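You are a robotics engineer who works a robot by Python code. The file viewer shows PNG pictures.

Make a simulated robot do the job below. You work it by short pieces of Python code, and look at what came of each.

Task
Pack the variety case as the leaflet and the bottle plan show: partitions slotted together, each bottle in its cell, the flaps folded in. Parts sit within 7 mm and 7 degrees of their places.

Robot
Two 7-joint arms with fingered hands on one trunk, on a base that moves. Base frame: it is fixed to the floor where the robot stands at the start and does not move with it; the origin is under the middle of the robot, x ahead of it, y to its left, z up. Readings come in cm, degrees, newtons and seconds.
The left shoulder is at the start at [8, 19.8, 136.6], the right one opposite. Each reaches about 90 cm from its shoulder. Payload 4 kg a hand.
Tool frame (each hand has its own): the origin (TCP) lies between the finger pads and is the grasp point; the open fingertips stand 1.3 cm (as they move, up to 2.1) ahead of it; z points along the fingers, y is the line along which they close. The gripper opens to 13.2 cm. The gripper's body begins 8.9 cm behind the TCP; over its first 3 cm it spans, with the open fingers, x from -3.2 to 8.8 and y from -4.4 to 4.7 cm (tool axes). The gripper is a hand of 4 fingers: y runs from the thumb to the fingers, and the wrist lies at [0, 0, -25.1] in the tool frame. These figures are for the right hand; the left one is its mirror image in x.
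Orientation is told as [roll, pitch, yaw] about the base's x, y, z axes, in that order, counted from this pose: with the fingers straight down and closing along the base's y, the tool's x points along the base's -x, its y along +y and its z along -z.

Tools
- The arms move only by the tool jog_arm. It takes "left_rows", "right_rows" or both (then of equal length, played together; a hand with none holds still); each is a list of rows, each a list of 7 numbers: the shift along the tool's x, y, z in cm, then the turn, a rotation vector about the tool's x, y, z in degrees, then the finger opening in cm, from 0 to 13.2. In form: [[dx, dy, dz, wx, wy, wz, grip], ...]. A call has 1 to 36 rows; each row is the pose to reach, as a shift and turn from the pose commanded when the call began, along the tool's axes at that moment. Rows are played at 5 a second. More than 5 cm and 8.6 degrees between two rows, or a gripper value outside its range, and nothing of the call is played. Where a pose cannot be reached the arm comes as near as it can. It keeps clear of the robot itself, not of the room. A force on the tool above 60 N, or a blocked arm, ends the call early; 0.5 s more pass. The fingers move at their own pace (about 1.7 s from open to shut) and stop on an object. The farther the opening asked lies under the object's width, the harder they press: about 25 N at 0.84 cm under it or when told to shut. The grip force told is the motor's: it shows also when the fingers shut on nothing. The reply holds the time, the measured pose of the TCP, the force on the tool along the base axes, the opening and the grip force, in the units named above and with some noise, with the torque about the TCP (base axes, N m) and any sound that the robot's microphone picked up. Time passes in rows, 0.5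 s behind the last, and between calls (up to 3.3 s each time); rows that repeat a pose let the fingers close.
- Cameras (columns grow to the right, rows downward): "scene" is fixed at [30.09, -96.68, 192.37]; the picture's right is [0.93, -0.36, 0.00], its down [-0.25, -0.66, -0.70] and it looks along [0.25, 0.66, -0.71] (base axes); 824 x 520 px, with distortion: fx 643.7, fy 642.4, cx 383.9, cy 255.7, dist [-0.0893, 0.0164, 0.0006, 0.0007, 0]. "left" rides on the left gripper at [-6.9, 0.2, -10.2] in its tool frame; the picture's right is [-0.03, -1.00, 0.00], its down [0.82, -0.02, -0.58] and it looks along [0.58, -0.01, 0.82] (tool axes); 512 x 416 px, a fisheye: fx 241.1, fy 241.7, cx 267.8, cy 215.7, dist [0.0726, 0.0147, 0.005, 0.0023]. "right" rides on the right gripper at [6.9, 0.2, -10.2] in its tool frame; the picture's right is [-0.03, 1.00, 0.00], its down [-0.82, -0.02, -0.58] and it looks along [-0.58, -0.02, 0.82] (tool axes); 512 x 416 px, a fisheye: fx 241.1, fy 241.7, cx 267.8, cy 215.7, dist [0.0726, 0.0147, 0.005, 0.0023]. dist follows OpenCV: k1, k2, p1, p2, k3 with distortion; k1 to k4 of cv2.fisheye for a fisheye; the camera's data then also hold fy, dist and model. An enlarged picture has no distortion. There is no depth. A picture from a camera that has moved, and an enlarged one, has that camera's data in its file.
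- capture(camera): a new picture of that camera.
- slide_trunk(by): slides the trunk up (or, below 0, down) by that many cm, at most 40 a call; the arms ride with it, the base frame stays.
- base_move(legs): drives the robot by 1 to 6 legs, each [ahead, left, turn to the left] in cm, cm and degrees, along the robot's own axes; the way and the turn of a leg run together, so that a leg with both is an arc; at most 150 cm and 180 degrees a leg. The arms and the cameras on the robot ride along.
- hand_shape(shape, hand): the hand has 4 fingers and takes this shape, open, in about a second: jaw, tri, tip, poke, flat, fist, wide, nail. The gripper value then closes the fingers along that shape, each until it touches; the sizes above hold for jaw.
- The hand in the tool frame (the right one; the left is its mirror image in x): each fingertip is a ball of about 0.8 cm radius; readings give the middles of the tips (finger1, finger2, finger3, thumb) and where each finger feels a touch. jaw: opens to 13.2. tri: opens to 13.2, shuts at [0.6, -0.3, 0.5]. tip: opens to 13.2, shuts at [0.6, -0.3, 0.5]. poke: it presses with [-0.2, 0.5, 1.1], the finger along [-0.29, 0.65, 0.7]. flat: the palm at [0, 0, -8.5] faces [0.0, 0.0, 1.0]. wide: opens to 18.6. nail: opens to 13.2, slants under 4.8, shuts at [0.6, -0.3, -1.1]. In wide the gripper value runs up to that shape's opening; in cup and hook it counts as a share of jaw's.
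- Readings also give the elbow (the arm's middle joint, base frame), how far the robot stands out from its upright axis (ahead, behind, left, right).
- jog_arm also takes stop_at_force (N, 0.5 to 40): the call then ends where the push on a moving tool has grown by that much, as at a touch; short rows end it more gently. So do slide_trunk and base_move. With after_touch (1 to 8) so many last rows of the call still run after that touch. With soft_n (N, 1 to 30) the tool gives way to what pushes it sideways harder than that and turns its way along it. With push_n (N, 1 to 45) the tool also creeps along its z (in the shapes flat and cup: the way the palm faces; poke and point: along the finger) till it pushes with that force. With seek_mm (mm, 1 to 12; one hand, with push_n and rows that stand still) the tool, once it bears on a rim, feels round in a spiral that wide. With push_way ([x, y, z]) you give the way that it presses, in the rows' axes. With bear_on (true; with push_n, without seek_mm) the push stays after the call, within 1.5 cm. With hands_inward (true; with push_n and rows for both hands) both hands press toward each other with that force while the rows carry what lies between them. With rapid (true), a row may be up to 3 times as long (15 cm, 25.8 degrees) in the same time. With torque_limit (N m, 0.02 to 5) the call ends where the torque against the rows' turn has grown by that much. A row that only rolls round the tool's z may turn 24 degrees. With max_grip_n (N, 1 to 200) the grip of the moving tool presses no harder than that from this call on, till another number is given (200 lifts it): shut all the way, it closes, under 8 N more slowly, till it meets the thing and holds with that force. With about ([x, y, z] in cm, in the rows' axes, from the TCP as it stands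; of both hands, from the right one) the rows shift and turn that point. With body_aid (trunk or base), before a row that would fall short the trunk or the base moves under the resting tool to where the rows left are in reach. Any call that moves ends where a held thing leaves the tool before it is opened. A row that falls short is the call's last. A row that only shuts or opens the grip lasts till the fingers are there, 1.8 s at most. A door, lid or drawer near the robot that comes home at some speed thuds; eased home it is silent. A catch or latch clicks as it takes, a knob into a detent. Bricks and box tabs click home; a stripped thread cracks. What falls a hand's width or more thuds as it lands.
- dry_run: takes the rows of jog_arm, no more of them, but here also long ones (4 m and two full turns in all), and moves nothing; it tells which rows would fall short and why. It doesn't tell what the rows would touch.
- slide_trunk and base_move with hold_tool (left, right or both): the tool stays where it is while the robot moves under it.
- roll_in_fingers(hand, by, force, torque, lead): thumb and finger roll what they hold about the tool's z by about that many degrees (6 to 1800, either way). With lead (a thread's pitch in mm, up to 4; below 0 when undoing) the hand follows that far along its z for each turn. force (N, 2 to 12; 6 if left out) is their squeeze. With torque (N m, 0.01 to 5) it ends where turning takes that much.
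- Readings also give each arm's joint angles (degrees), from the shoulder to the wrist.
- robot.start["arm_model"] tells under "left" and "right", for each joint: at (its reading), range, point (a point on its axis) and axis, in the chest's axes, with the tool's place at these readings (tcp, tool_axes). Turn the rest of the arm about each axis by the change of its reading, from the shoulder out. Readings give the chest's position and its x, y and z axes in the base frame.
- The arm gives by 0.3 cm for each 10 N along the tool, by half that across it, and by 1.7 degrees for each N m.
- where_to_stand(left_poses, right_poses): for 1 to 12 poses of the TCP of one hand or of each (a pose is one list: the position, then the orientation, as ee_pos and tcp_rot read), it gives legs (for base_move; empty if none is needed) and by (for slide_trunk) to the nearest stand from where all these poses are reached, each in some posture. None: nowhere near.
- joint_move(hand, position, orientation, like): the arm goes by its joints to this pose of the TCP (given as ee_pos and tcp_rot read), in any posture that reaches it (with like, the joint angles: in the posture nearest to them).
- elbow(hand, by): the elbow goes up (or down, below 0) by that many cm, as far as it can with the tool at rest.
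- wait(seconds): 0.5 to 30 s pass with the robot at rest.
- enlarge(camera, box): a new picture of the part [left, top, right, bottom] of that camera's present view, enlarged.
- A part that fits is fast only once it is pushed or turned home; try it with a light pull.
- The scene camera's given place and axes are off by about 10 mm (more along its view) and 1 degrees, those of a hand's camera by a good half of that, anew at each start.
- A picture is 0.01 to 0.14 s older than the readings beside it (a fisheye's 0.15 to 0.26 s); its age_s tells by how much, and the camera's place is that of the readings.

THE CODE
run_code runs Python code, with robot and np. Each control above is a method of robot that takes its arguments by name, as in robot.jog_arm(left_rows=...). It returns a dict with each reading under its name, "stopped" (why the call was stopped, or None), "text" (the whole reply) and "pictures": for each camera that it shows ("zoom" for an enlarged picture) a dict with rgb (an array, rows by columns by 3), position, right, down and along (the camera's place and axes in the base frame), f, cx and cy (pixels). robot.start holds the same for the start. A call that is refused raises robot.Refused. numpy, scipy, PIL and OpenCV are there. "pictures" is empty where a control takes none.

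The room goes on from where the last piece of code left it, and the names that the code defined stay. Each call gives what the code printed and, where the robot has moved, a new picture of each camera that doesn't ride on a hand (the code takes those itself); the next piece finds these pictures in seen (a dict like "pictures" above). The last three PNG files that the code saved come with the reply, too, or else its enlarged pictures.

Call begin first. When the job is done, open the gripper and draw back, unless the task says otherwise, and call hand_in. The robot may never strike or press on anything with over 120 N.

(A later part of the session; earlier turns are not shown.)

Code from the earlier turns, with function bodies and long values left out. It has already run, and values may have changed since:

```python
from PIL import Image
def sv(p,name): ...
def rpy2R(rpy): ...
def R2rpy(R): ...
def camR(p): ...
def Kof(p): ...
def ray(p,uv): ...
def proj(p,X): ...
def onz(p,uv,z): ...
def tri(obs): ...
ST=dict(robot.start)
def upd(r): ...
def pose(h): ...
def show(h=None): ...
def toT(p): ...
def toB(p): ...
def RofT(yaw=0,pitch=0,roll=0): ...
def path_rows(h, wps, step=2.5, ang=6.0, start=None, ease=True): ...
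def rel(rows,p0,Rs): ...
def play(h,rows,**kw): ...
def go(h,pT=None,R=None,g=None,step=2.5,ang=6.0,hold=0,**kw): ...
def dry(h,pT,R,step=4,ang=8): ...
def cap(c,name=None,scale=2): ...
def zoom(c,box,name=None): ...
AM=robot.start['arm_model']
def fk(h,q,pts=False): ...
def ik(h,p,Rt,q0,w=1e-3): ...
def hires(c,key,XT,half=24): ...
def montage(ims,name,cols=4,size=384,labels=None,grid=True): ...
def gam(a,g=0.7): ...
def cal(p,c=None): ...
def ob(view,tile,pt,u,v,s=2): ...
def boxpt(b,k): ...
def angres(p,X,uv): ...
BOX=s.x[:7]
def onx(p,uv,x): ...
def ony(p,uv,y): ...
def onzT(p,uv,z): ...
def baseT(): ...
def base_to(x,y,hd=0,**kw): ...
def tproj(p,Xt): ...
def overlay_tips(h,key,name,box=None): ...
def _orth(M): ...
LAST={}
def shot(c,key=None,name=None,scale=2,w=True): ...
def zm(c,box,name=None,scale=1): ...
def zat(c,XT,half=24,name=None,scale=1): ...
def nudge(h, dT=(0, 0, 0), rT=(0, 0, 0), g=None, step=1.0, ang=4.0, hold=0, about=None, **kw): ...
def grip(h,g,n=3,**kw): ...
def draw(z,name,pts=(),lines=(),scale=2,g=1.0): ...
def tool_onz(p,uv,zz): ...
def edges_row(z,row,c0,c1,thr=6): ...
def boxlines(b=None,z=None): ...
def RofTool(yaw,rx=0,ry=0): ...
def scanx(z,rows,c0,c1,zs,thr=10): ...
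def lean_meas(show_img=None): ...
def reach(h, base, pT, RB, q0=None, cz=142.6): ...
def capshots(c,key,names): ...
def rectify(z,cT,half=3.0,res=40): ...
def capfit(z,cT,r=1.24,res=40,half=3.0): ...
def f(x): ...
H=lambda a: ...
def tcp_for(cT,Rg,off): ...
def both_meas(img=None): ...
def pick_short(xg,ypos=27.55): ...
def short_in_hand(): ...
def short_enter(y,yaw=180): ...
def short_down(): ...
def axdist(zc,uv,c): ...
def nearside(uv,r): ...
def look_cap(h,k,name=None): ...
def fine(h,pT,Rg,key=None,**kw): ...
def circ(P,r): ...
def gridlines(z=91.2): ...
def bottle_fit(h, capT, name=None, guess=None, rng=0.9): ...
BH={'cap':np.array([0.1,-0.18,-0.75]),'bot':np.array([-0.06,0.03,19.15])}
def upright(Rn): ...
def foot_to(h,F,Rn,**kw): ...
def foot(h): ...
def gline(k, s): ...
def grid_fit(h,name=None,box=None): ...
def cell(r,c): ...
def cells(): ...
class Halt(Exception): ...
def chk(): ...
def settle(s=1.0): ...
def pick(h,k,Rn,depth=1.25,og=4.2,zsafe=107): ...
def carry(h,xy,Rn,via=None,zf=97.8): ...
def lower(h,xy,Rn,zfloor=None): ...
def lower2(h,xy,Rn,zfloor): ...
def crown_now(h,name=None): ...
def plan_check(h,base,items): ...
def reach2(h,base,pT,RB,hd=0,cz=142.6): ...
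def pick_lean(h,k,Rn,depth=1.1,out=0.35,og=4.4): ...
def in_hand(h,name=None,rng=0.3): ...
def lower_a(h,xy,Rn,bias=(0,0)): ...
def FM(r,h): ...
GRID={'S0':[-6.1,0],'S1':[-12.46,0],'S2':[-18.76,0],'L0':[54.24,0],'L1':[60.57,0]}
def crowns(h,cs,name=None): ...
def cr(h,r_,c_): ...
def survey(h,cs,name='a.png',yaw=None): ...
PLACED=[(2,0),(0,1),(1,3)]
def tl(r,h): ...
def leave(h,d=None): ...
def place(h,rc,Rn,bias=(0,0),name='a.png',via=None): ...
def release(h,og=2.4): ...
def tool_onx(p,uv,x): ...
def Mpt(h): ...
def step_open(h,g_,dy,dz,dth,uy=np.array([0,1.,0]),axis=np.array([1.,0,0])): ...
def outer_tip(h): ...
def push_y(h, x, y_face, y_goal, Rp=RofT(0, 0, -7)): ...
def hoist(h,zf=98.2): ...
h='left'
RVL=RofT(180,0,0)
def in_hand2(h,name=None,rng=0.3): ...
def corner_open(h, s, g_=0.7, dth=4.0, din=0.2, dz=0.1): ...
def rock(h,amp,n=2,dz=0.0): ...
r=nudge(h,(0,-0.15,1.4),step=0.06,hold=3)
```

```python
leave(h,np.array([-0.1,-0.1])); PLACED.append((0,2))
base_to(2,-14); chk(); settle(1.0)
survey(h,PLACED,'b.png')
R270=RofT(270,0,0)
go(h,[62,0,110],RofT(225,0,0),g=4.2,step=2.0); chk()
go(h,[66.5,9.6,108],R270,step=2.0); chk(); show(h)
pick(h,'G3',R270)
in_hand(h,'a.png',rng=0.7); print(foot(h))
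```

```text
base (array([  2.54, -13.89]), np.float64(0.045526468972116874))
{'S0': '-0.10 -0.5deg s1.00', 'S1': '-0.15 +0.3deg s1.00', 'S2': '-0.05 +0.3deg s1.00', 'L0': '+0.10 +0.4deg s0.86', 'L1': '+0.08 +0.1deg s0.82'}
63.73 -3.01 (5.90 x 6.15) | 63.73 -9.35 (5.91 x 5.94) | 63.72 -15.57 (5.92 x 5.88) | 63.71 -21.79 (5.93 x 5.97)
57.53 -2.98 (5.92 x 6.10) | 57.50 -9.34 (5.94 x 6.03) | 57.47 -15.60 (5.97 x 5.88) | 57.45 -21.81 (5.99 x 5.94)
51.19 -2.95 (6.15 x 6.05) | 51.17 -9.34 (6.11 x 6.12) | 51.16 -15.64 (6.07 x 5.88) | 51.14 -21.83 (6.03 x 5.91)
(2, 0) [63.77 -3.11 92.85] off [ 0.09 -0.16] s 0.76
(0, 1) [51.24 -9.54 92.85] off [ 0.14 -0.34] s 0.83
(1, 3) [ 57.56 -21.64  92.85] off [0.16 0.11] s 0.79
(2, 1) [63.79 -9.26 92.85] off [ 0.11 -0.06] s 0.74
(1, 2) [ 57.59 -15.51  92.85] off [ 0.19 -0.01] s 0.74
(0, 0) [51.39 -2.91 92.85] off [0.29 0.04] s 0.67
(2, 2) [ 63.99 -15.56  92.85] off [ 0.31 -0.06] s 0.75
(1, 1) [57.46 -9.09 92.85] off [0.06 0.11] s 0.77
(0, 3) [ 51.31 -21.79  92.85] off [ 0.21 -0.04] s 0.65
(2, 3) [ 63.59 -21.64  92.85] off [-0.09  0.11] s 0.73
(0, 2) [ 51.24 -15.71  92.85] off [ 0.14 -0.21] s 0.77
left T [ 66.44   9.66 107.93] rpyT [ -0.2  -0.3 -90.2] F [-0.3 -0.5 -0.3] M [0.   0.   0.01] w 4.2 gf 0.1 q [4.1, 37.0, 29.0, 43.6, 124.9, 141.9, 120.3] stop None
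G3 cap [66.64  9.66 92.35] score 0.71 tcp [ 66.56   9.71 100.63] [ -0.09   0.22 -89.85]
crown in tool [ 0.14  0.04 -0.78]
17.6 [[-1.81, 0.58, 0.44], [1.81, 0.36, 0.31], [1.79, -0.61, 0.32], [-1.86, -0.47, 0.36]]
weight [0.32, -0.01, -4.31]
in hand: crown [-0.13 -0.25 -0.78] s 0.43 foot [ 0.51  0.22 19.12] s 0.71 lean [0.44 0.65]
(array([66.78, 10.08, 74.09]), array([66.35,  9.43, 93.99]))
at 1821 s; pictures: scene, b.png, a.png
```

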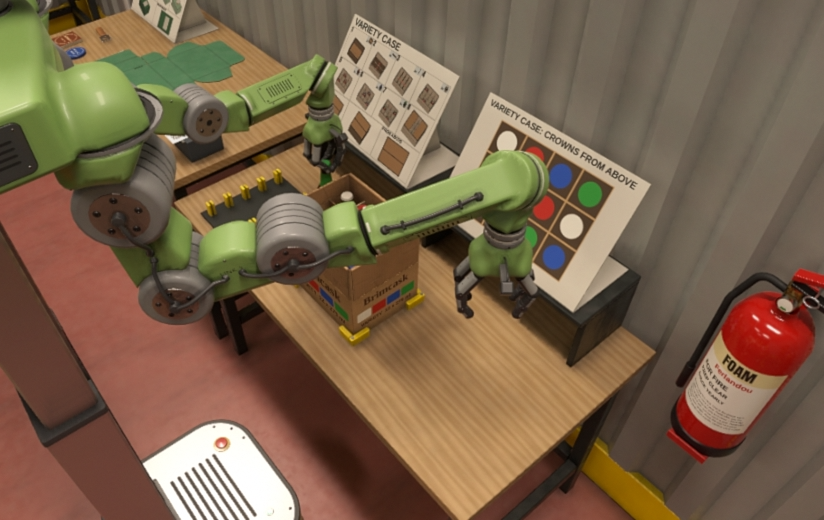

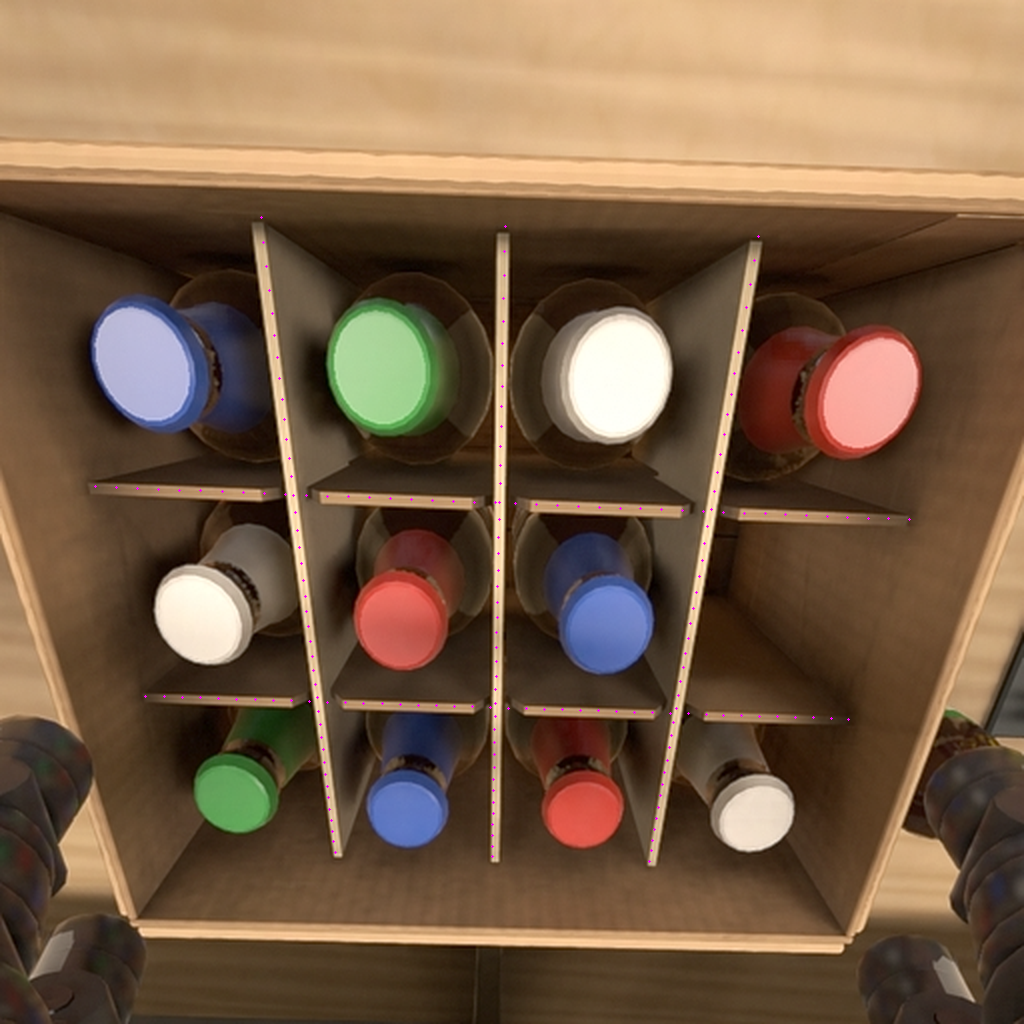

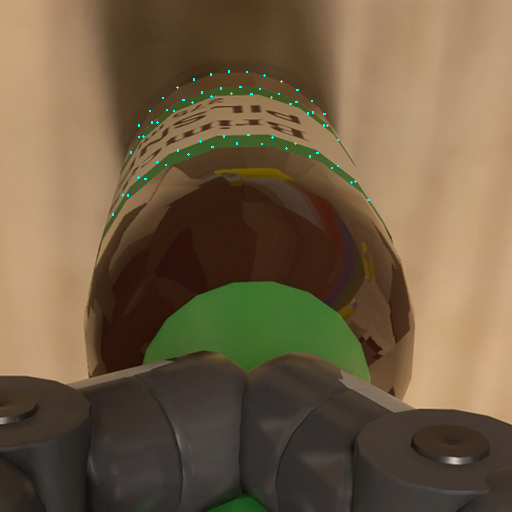

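```python
BH['cap']=np.array([0.0,-0.08,-0.78])
xy=np.array([57.43,-2.98])
carry(h,xy,R270,zf=97.6); show(h)
s_=in_hand2(h,None,rng=0.6)
if s_<0.55: raise Halt('fit')
lower_a(h,xy,R270,bias=(0,-0.3))
s_=in_hand2(h,'a.png',rng=0.4); print(foot(h)); show(h); print(crown_now(h,'c.png'))
```

```text
left T [ 57.43  -3.62 116.68] rpyT [  0.    0.  -89.8] F [ 0.1  0.3 -5.3] M [-0.02 -0.    0.01] w 0.13 gf 24.8 q [-11.2, 9.9, 85.8, 20.0, 113.5, 155.3, 124.9] stop None
in hand: foot [ 0.57  0.13 19.12] s 0.72 lean [0.21 0.59]
at mouth (array([57.32, -3.  , 91.82]), array([ 57.33,  -2.96, 111.73]))
in hand: foot [ 0.62  0.24 19.11] s 0.74 lean [0.1 0. ]
(array([57.43, -2.95, 91.83]), array([ 57.33,  -2.96, 111.73]))
left T [ 57.41  -3.05 110.97] rpyT [ -0.6  -1.7 -89.7] F [-0.3 -0.3 -4.8] M [-0.01 -0.01 -0.01] w 0.13 gf 25.3 q [-9.5, 6.0, 75.3, 31.7, 121.0, 149.1, 129.4] stop None
(array([ 57.12,  -3.12, 111.73]), np.float32(0.48991817), array([-0.21, -0.16,  0.  ]))
at 1838 s; pictures: scene, a.png, c.png
```

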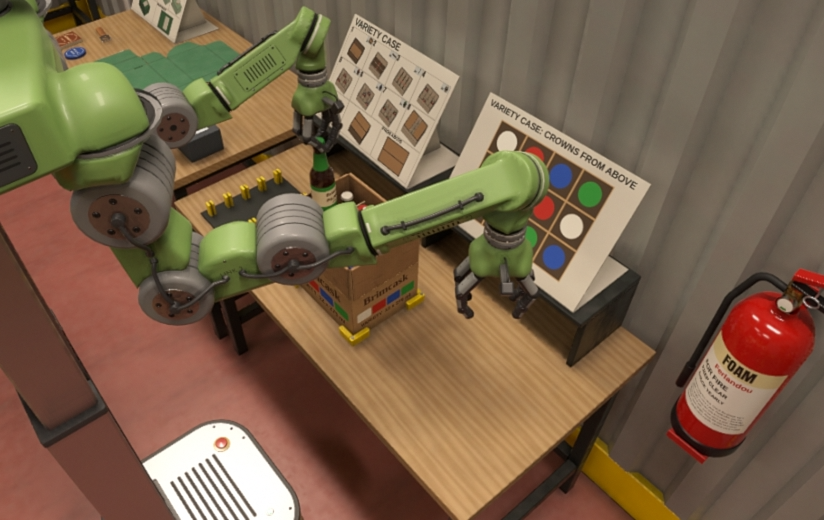

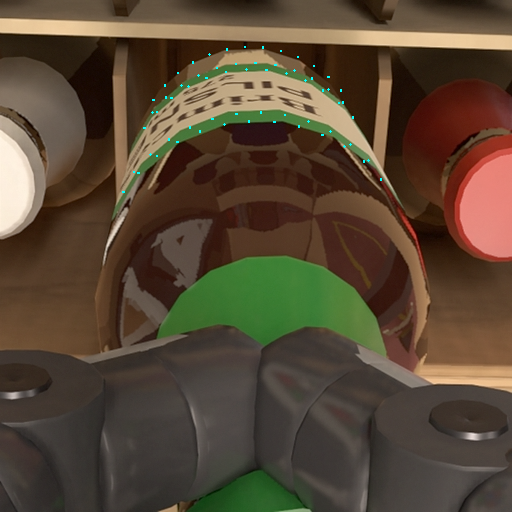

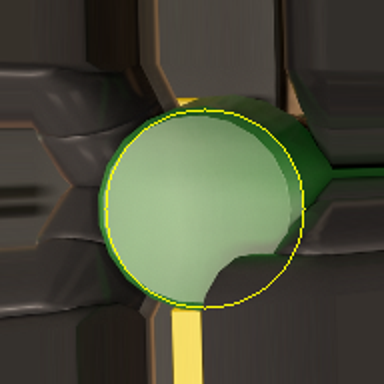

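```python
nudge(h,(0,0,-3),step=0.12,stop_at_force=3); chk()
lower2(h,xy,R270,72.95); show(h)
F_,C_=foot(h)
if abs(F_[2]-72.95)>0.45: raise Halt('not at floor height')
release(h); p=shot(h,'x','b.png')
```

```text
left T [57.45 -3.05 93.37] rpyT [ -0.9  -1.9 -90.2] F [ 0.1 -0.1 -4.1] M [ 0.03 -0.02  0.02] w 0.13 gf 24.8 q [-9.5, 7.3, 46.7, 40.7, 142.8, 116.7, 150.3] stop None
STOPPED: stopped in row 15 (left hand): the force on the tool changed by as much as was asked; the commanded pose now lies on the row's line, as far along as the tool got
down: force [ 0.32 -0.36 -1.5 ] moment [0.01 0.02 0.  ] foot/crown (array([57.47, -3.02, 72.95]), array([57.44, -2.99, 92.85]))
left T [57.53 -2.99 92.09] rpyT [ -0.9  -1.9 -90.2] F [ 0.8  1.5 -1.2] M [-0.03 -0.03  0.02] w 0.13 gf 24.7 q [-9.5, 8.3, 44.3, 40.5, 144.1, 114.4, 151.5] stop None
open y [2.02, 1.92, -1.99, -1.96] x [-1.72, 1.78, 1.88, -1.93] touch [] F [-0.1, 0.3, -0.1] gf 0.0 crown [-0.21 -0.11  0.  ]
at 1872 s; pictures: scene, b.png
```

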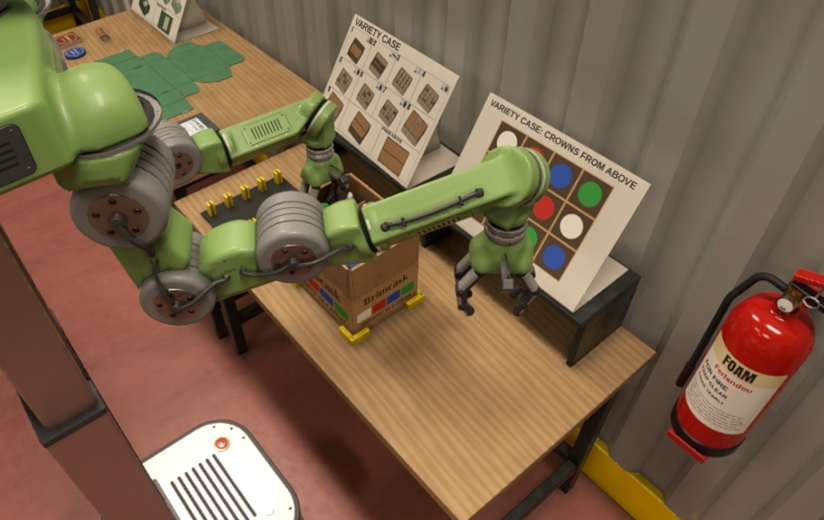

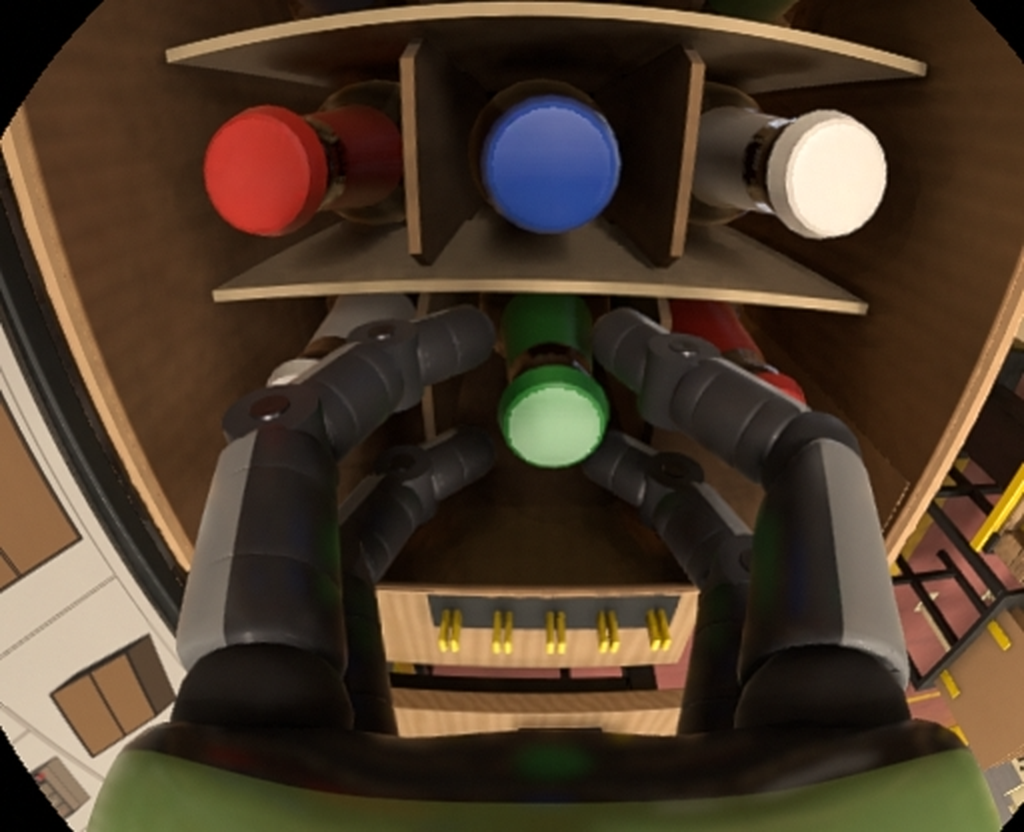

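```python
leave(h,np.array([-0.25,-0.1])); PLACED.append((1,0))
nudge(h,(0,0,4),step=1.5)
survey(h,PLACED,'a.png'); show(h)
z=robot.enlarge(camera='scene',box=[425,85,660,320]); Image.fromarray(z['pictures']['zoom']['rgb']).save('b.png')
print(BOX)
```

```text
{'S0': '-0.15 -0.5deg s1.00', 'S1': '-0.25 +0.3deg s1.00', 'S2': '-0.15 +0.5deg s1.00', 'L0': '-0.10 -0.1deg s0.86', 'L1': '+0.10 +0.6deg s0.84'}
63.78 -3.03 (5.79 x 6.20) | 63.75 -9.43 (5.86 x 5.99) | 63.72 -15.66 (5.92 x 5.86) | 63.69 -21.83 (5.99 x 5.89)
57.44 -3.00 (6.30 x 6.15) | 57.41 -9.42 (6.22 x 6.08) | 57.39 -15.70 (6.14 x 5.88) | 57.36 -21.86 (6.06 x 5.84)
51.06 -2.98 (5.87 x 6.10) | 51.06 -9.41 (5.88 x 6.17) | 51.07 -15.74 (5.90 x 5.90) | 51.07 -21.89 (5.91 x 5.79)
(2, 0) [63.72 -3.21 92.85] off [ 0.04 -0.26] s 0.76
(0, 1) [51.21 -9.61 92.85] off [ 0.11 -0.41] s 0.82
(1, 3) [ 57.54 -21.71  92.85] off [0.14 0.04] s 0.79
(2, 1) [63.79 -9.31 92.85] off [ 0.11 -0.11] s 0.73
(1, 2) [ 57.54 -15.59  92.85] off [ 0.14 -0.09] s 0.75
(0, 0) [51.26 -2.99 92.85] off [ 0.16 -0.04] s 0.69
(2, 2) [ 63.94 -15.64  92.85] off [ 0.26 -0.14] s 0.74
(1, 1) [57.44 -9.19 92.85] off [0.04 0.01] s 0.76
(0, 3) [ 51.29 -21.89  92.85] off [ 0.19 -0.14] s 0.67
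(2, 3) [ 63.57 -21.71  92.85] off [-0.11  0.04] s 0.71
(0, 2) [ 51.21 -15.81  92.85] off [ 0.11 -0.31] s 0.77
(1, 0) [57.14 -3.04 92.85] off [-0.26 -0.09] s 0.71
left T [ 58.12 -12.3  106.84] rpyT [  -0.1   -0.3 -179.8] F [ 0.2 -0.2 -0.8] M [-0.05 -0.02  0.02] w 13.19 gf 0.0 q [-20.4, 13.4, 71.0, 18.6, 133.4, 129.4, 64.0] stop None
[ 57.49 -12.34   0.    18.58  24.85  72.69  95.63]
at 1884 s; pictures: scene, a.png, b.png
```

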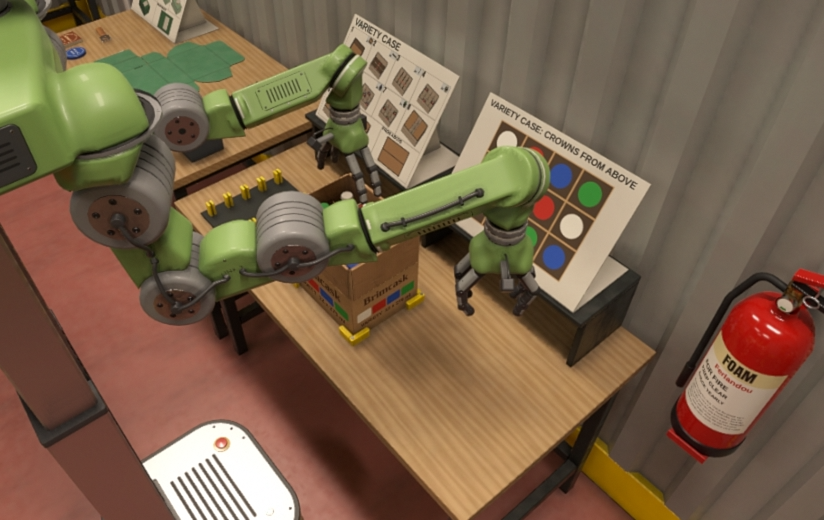

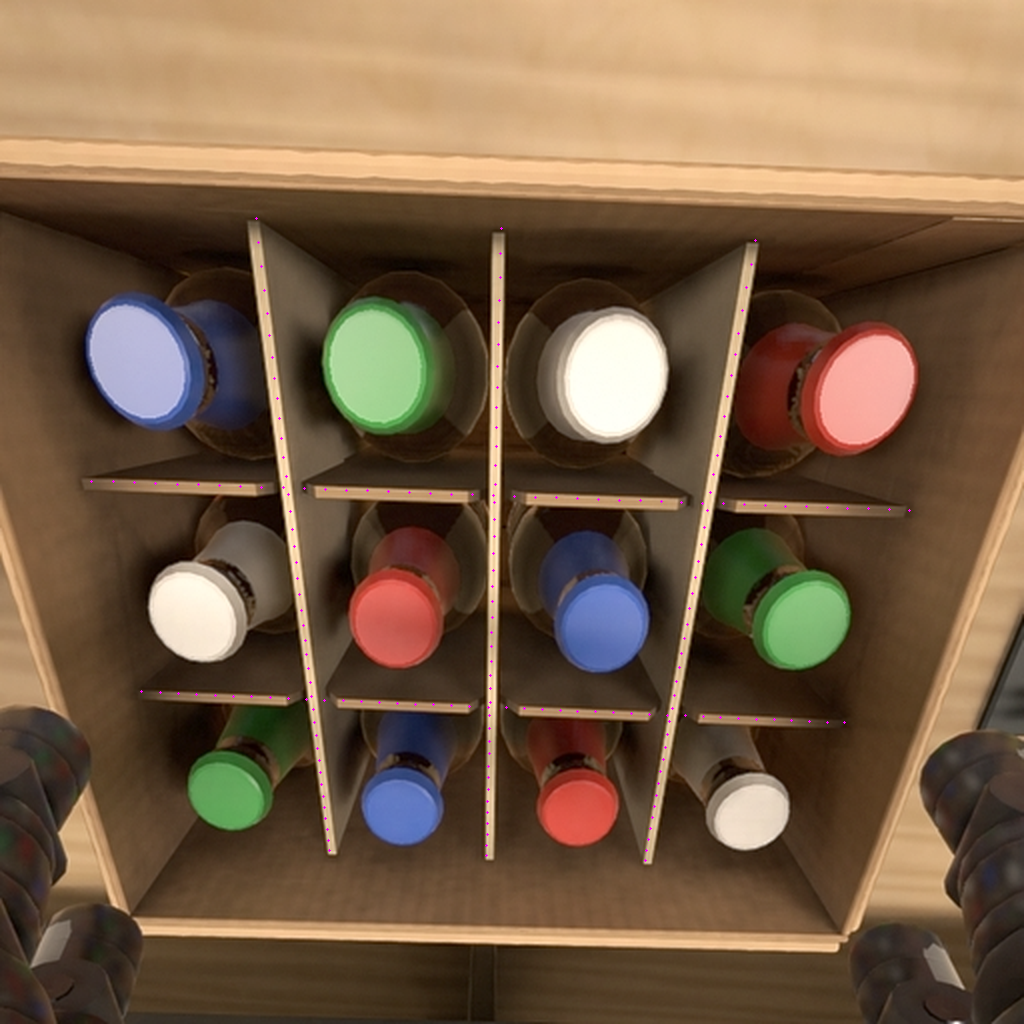

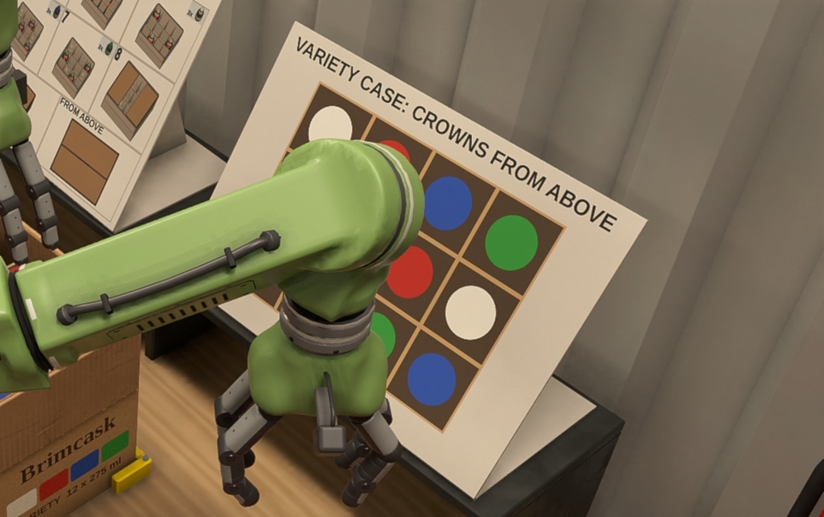

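```python
base_to(-14,-14); chk(); settle(1.0)
go(h,[41,0.6,104],RVL,g=13.2,step=2.0); chk()
go(h,[41,0.6,90],RVL,step=1.2,stop_at_force=5); chk(); settle(1.0); show(h)
p=shot(h,'fl1','b.png'); print(toT(p['position']))
z=zat(h,[48,0.5,90],55,'a.png',scale=2)
z=zat(h,[48,0.5,86.5],18,'c.png',scale=1)
```

```text
base (array([-14.26, -13.93]), np.float64(0.009291113064978873))
left T [40.88  0.7  90.04] rpyT [  0.1   0.2 180. ] F [-0.1 -0.2  0.5] M [0.01 0.02 0.02] w 13.19 gf 0.0 q [-6.2, 2.0, 56.7, 27.4, 147.7, 103.7, 63.5] stop None
[ 33.94   0.6  100.12]
at 1897 s; pictures: scene, b.png, a.png, c.png
```

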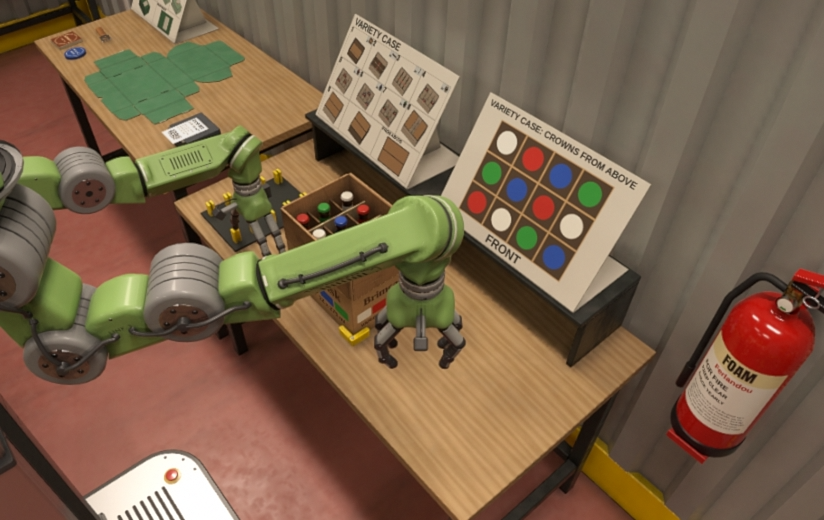

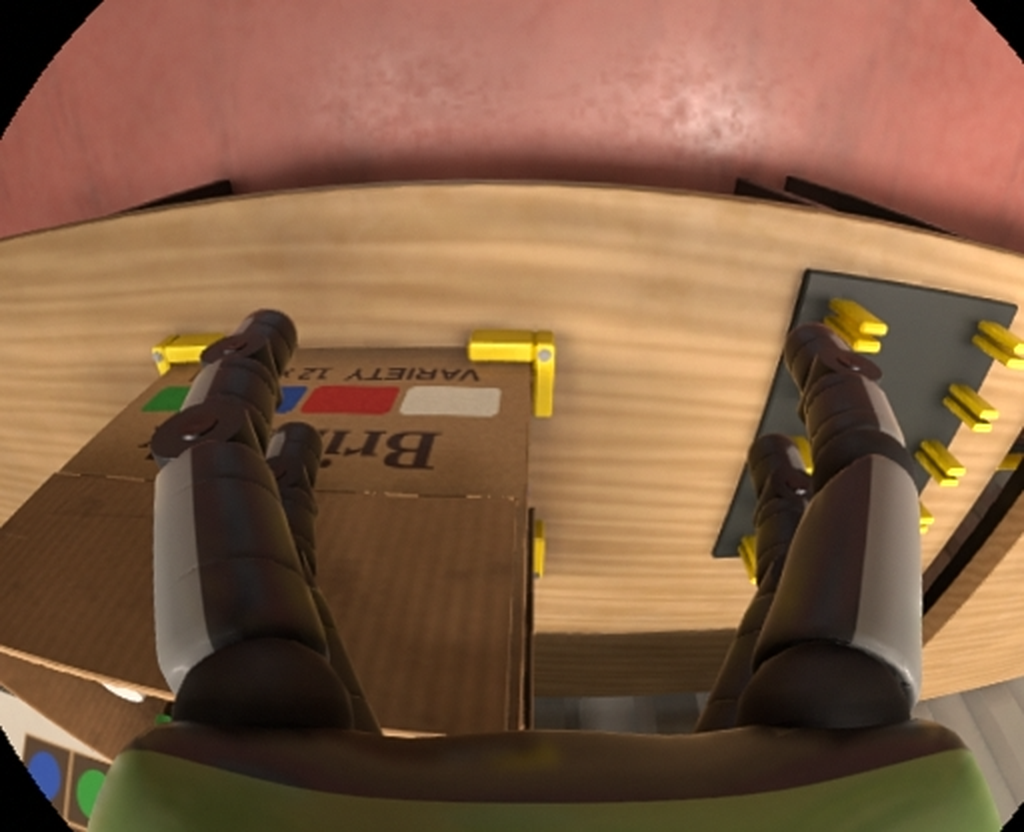

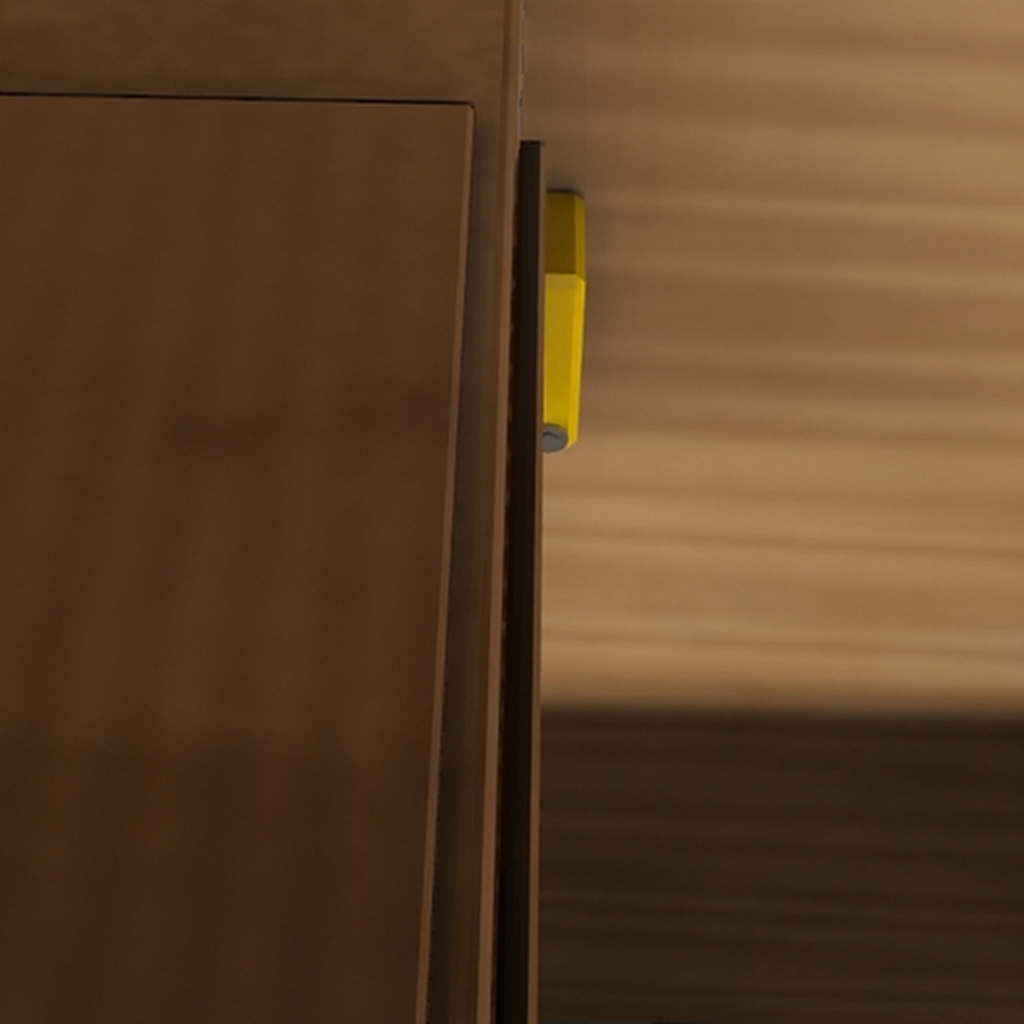

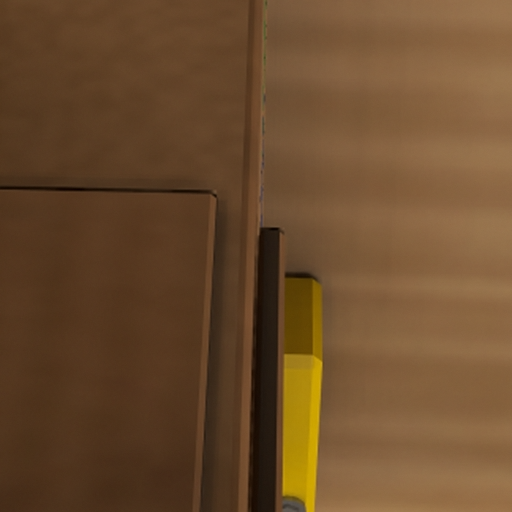

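```python
print(AM['left'].keys(), AM['left']['range'], AM['right']['range'])
z=zat(h,[48,0.5,90],55)
hp=lambda u,v: [(u-0.5)/2,(v-0.5)/2]
print('front flap corner',onx(z,hp(472,103),47.55),onx(z,hp(427,1020),47.55))
print('wall corner',onx(z,hp(520,60),47.85),onx(z,hp(496,1020),47.85))
for x_ in (48.2,48.4): print('left flap',onx(z,hp(546,143),x_),onx(z,hp(521,143),x_),onx(z,hp(538,1020),x_))
```

```text
dict_keys(['at', 'range', 'point', 'axis', 'slides', 'tcp', 'tool_axes']) [[-107.0, 107.0], [-66.0, 124.0], [-26.0, 95.0], [2.0, 147.0], [-164.0, 164.0], [-164.0, 164.0], [-172.0, 172.0]] [[-107.0, 107.0], [-66.0, 124.0], [-26.0, 95.0], [2.0, 147.0], [-164.0, 164.0], [-164.0, 164.0], [-172.0, 172.0]]
front flap corner [47.55  0.14 85.74] [47.55  0.13 94.13]
wall corner [47.85  0.6  84.78] [47.85  0.57 94.  ]
left flap [48.2   0.88 85.61] [48.2   0.63 85.61] [48.2   0.85 93.84]
left flap [48.4   0.88 85.4 ] [48.4   0.63 85.41] [48.4   0.85 93.75]
at 1897 s; pictures: 2227_zoom.png
```

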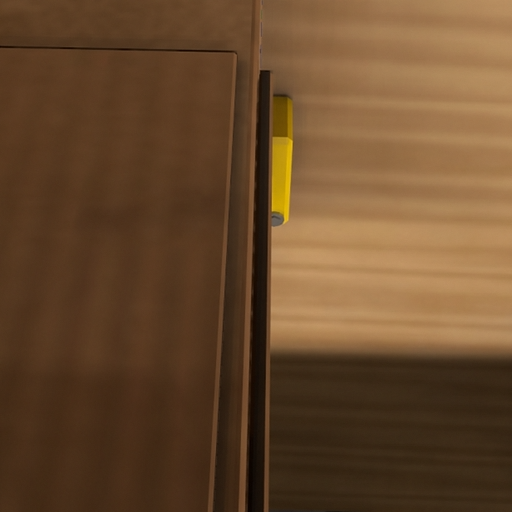

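```python
z1=z
go(h,[41,7.5,92],RofT(150,0,0),step=1.5,stop_at_force=6); chk()
go(h,[42,9,103],RofT(120,0,0),step=2.0); chk()
base_to(-8,-14); settle(0.5)
go(h,[47.5,7.5,103],RofT(90,0,0),step=2.0); chk()
go(h,[47.5,7.5,90],RofT(90,0,0),step=1.2,stop_at_force=5); chk(); settle(1.0); show(h)
p=shot(h,'fl2','b.png'); print(toT(p['position']))
z2=zat(h,[47.8,0.5,90],55,'a.png',scale=2)
```

```text
base (array([ -7.57, -14.03]), np.float64(0.009291113064978873))
left T [47.72  7.46 89.66] rpyT [-0.   0.1 90. ] F [0.1 0.6 0.6] M [-0.05  0.05  0.01] w 13.19 gf 0.0 q [2.1, 3.8, 60.4, 20.8, 148.4, 102.3, -34.1] stop None
[47.52 14.51 99.76]
at 1914 s; pictures: scene, b.png, a.png
```

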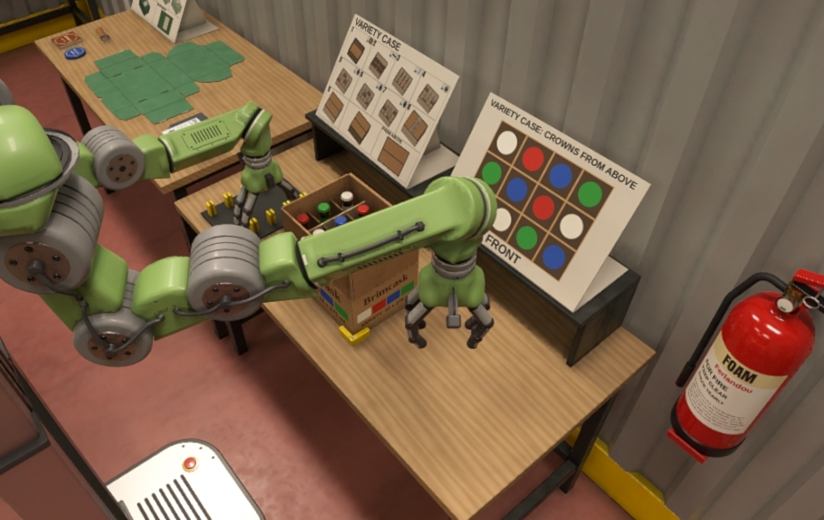

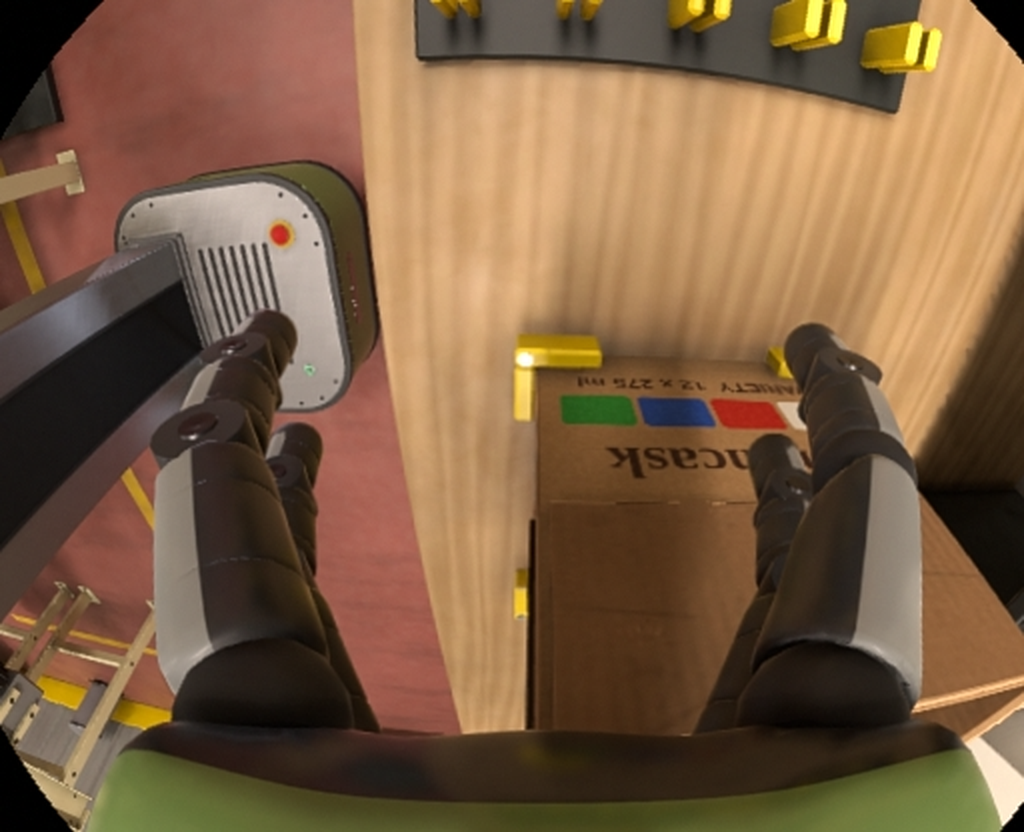

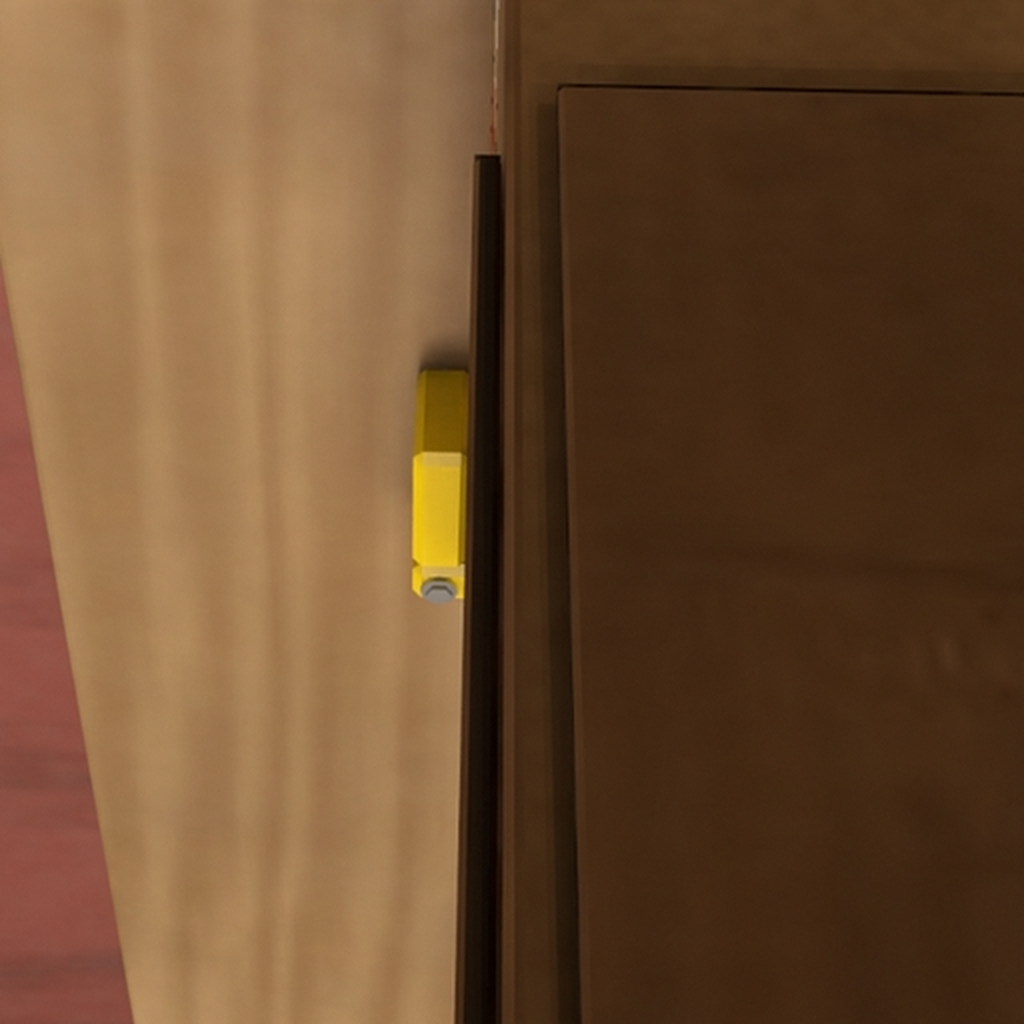

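```python
def tri2(za,ua,zb,ub):
    A=np.zeros((3,3));b=np.zeros(3)
    for zz,u in((za,ua),(zb,ub)):
        d=toT(np.atleast_2d(ray(zz,u)))[0]; d/=np.linalg.norm(d); o_=toT(zz['position']); Q=np.eye(3)-np.outer(d,d); A+=Q; b+=Q@o_
    return np.linalg.solve(A,b)
print('left flap corner',tri2(z1,hp(546,143),z2,hp(558,88)))
print('front flap corner',tri2(z1,hp(472,103),z2,hp(474,156)))
print('wall x',ony(z2,hp(500,100),0.55),'front flap',ony(z2,hp(474,156),0.1),ony(z2,hp(498,156),0.1),'left flap edge',ony(z2,hp(558,88),0.85),ony(z2,hp(581,1020),0.85))
for pit in (45,60):
  Rk=RofT(180,pit,0); print(pit,'z',toT(Rk[:,2]),'x',toT(Rk[:,0]),'y',toT(Rk[:,1]))
  tipA=np.array([1.8,7.4,0.5])
  for cz in (142.6,130,120):
    for base in [(-20,-10),(-12,-10),(-28,-10)]:
        out=[]
        for ph in (0,45,90,135,180,230):
            a=np.radians(ph); A=np.array([49.5,0.55+8.3*np.sin(a),95.7-8.3*np.cos(a)])
            q,e=reach('left',base,A-toT(Rk@tipA),Rk,cz=cz); out.append('%.1f(%.0f,%.0f,%.0f)'%(e,q[3],q[4],q[5]))
        print(cz,base,out)
```

```text
left flap corner [48.37  0.85 85.5 ]
front flap corner [47.58  0.12 85.75]
wall x [47.84  0.55 85.44] front flap [47.6   0.1  85.77] [47.84  0.1  85.77] left flap edge [48.4   0.85 85.57] [48.36  0.85 93.99]
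45 z [ 0.71 -0.   -0.71] x [ 0.71 -0.    0.71] y [-0. -1.  0.]
142.6 (-20, -10) ['0.2(74,164,46)', '1.8(81,164,53)', '1.5(92,164,67)', '0.0(76,164,73)', '0.0(72,157,75)', '0.0(67,152,70)']
142.6 (-12, -10) ['0.0(76,164,48)', '1.6(99,164,58)', '1.3(109,164,72)', '0.0(88,164,75)', '0.0(90,155,80)', '0.0(85,148,75)']
142.6 (-28, -10) ['0.5(2,164,16)', '2.2(54,164,41)', '2.1(69,164,57)', '0.3(79,164,69)', '0.0(53,160,67)', '0.0(49,155,61)']
130 (-20, -10) ['0.0(68,159,67)', '0.0(72,164,73)', '0.0(73,162,83)', '0.0(76,155,94)', '0.0(77,148,99)', '0.0(74,144,93)']
130 (-12, -10) ['0.0(86,158,72)', '0.0(88,163,77)', '0.0(92,161,90)', '0.0(95,153,102)', '0.0(95,144,107)', '0.0(92,139,101)']
130 (-28, -10) ['0.0(50,162,59)', '0.1(80,164,70)', '0.0(61,164,77)', '0.0(58,159,84)', '0.0(58,152,88)', '0.0(56,149,83)']
120 (-20, -10) ['0.0(75,153,86)', '0.0(76,157,91)', '0.0(76,154,102)', '0.0(74,147,112)', '0.0(73,140,116)', '0.0(72,136,110)']
120 (-12, -10) ['0.0(94,150,93)', '0.0(95,155,98)', '0.0(94,151,111)', '0.0(92,142,123)', '0.0(89,132,127)', '0.0(89,129,121)']
120 (-28, -10) ['0.0(57,156,77)', '0.0(57,160,81)', '0.0(57,158,91)', '0.0(57,153,100)', '0.0(56,146,103)', '0.0(55,143,98)']
60 z [ 0.87 -0.   -0.5 ] x [ 0.5  -0.    0.87] y [-0. -1.  0.]
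142.6 (-20, -10) ['0.0(47,164,13)', '0.0(2,99,-6)', '3.4(90,164,38)', '2.0(101,164,52)', '0.0(76,163,49)', '0.0(71,151,45)']
142.6 (-12, -10) ['0.0(66,163,17)', '0.0(2,122,-8)', '3.6(106,164,41)', '2.0(117,164,54)', '0.0(93,162,51)', '0.0(87,147,48)']
142.6 (-28, -10) ['0.0(33,129,3)', '0.0(2,128,-6)', '2.6(2,164,6)', '2.2(82,164,45)', '0.0(82,164,48)', '0.0(54,154,38)']
130 (-20, -10) ['0.0(90,164,46)', '1.9(103,164,54)', '1.9(111,164,67)', '0.0(108,164,76)', '0.0(86,157,74)', '0.0(83,149,69)']
130 (-12, -10) ['0.0(88,164,43)', '1.9(118,164,56)', '2.0(126,164,72)', '0.0(119,164,80)', '0.0(105,154,79)', '0.0(100,145,74)']
130 (-28, -10) ['0.4(78,164,40)', '2.2(83,164,47)', '2.2(92,164,60)', '0.5(98,164,70)', '0.0(68,159,66)', '0.0(65,152,61)']
120 (-20, -10) ['0.0(82,160,61)', '0.3(115,164,74)', '0.0(106,164,85)', '0.0(87,159,88)', '0.0(87,150,93)', '0.0(85,144,87)']
120 (-12, -10) ['0.0(100,159,64)', '0.2(131,164,78)', '0.0(118,164,90)', '0.0(106,157,96)', '0.0(106,145,102)', '0.0(104,138,95)']
120 (-28, -10) ['0.0(64,163,54)', '0.8(97,164,67)', '0.4(101,164,78)', '0.0(69,162,78)', '0.0(69,154,82)', '0.0(67,149,77)']
at 1914 s; pictures: none, as the robot has not moved
```

```python
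def tipT(h,i,fresh=True):
    p=shot(h) if fresh else LAST[h]; P,Rt=p['tcp']; return toT(P+Rt@p['tips'][i])
go(h,[46,10,103],RofT(90,0,0),step=2.0); chk()
go(h,[42,10,104],RofT(180,10,0),step=2.0); chk()
base_to(-18,-3,hold_tool='left'); chk()
Rk=RofT(180,45,0); tipA=np.array([1.8,7.4,0.5]); offA=toT(Rk@tipA)
r=upd(robot.slide_trunk(by=-14)); print(r['stopped']); show()
print(ST.get('chest_position') or [k for k in ST if 'chest' in k])
go(h,np.array([44,2.5,90])-offA,Rk,step=1.5,ang=4); chk(); settle(1.0); show(h)
fine(h,np.array([46.2,2.2,87.2])-offA,Rk,step=0.5,stop_at_force=4); chk()
print(tipT(h,1)); p=shot(h,'x','b.png')
```

```text
base (array([-17.82,  -3.16]), np.float64(-0.045062990745119436))
None
left T [41.94  9.89 90.15] rpyT [  -0.3   10.3 -179.9] F [-0.2  0.6  0.3] M [ 0.01 -0.01  0.01] w 13.19 gf 0.1 q [-8.2, 4.1, 61.7, 44.3, 135.1, 124.1, 54.5] stop None
right T [ 32.26 -48.    99.54] rpyT [ 0.2 -0.1 49.8] F [-0.1  0.8 -0.1] M [ 0.03  0.01 -0.01] w 5.96 gf 0.1 q [30.9, 11.0, 87.9, 10.9, 124.9, 141.8, -46.0] stop None
['chest position', 'chest axes']
left T [42.39  9.94 88.87] rpyT [   0.2   44.8 -179.8] F [-0.5 -0.3  0.2] M [-0.03 -0.01  0.01] w 13.19 gf 0.0 q [-10.9, -21.5, 51.2, 80.1, 149.9, 77.5, 79.5] stop None
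[46.24  2.18 87.19]
at 1933 s; pictures: scene, b.png
```

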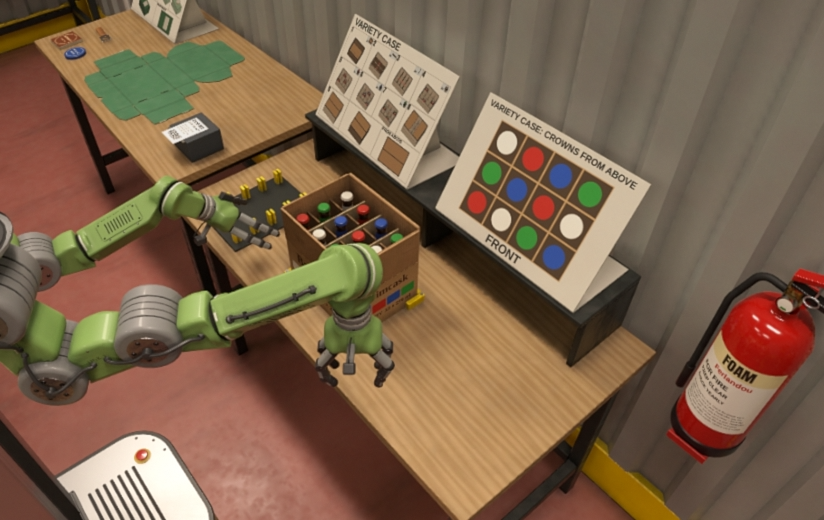

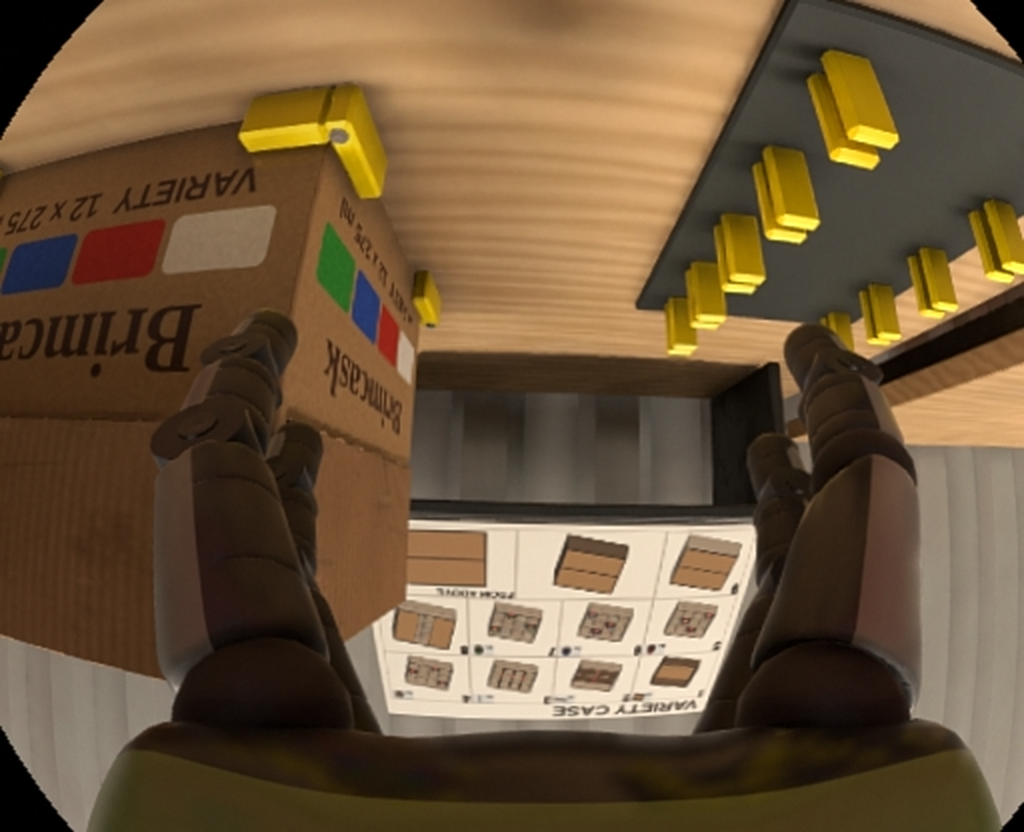

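```python
z=zm(h,[180,250,385,365]); Image.fromarray(z['rgb']).rotate(180).resize((z['rgb'].shape[1]*2,z['rgb'].shape[0]*2),Image.LANCZOS).save('a.png')
def st(h,d,i=1,step=0.1,hold=3,quiet=False):
    r=nudge(h,d,step=step,hold=hold); F_=FM(r,h); t=r.get(h+'_touch'); X_=tipT(h,i)
    tc=None
    if t and t[i] is not None:
        P,Rt=LAST[h]['tcp']; tc=toT(Rt@(np.array(t[i])-LAST[h]['tips'][i])).round(2)
    if not quiet: print('tip',X_.round(2),'F',F_[0].round(1),'contact',tc,[j for j in range(4) if t and t[j] is not None])
    return F_[0],X_,tc
X_=tipT(h,1)
st(h,np.array([47.6,1.9,87.0])-X_,step=0.2)
for i in range(8):
    F_,X_,tc=st(h,(0,-0.3 if i==0 else -0.15,0))
    if F_[1]>2.5: break
```

```text
tip [47.49  1.89 87.06] F [0.1 0.1 0.4] contact None []
tip [47.55  1.59 87.01] F [-0.1 -0.1 -0. ] contact None []
tip [47.6   1.43 87.07] F [-0.3 -0.1 -0.1] contact None []
tip [47.63  1.54 87.01] F [-0.5  1.8  0.7] contact [ 0.56 -0.8   0.16] [1]
tip [47.63  1.57 87.01] F [-0.8  3.5 -0.1] contact [ 0.6  -0.78  0.18] [1]
at 1943 s; pictures: scene, a.png
```

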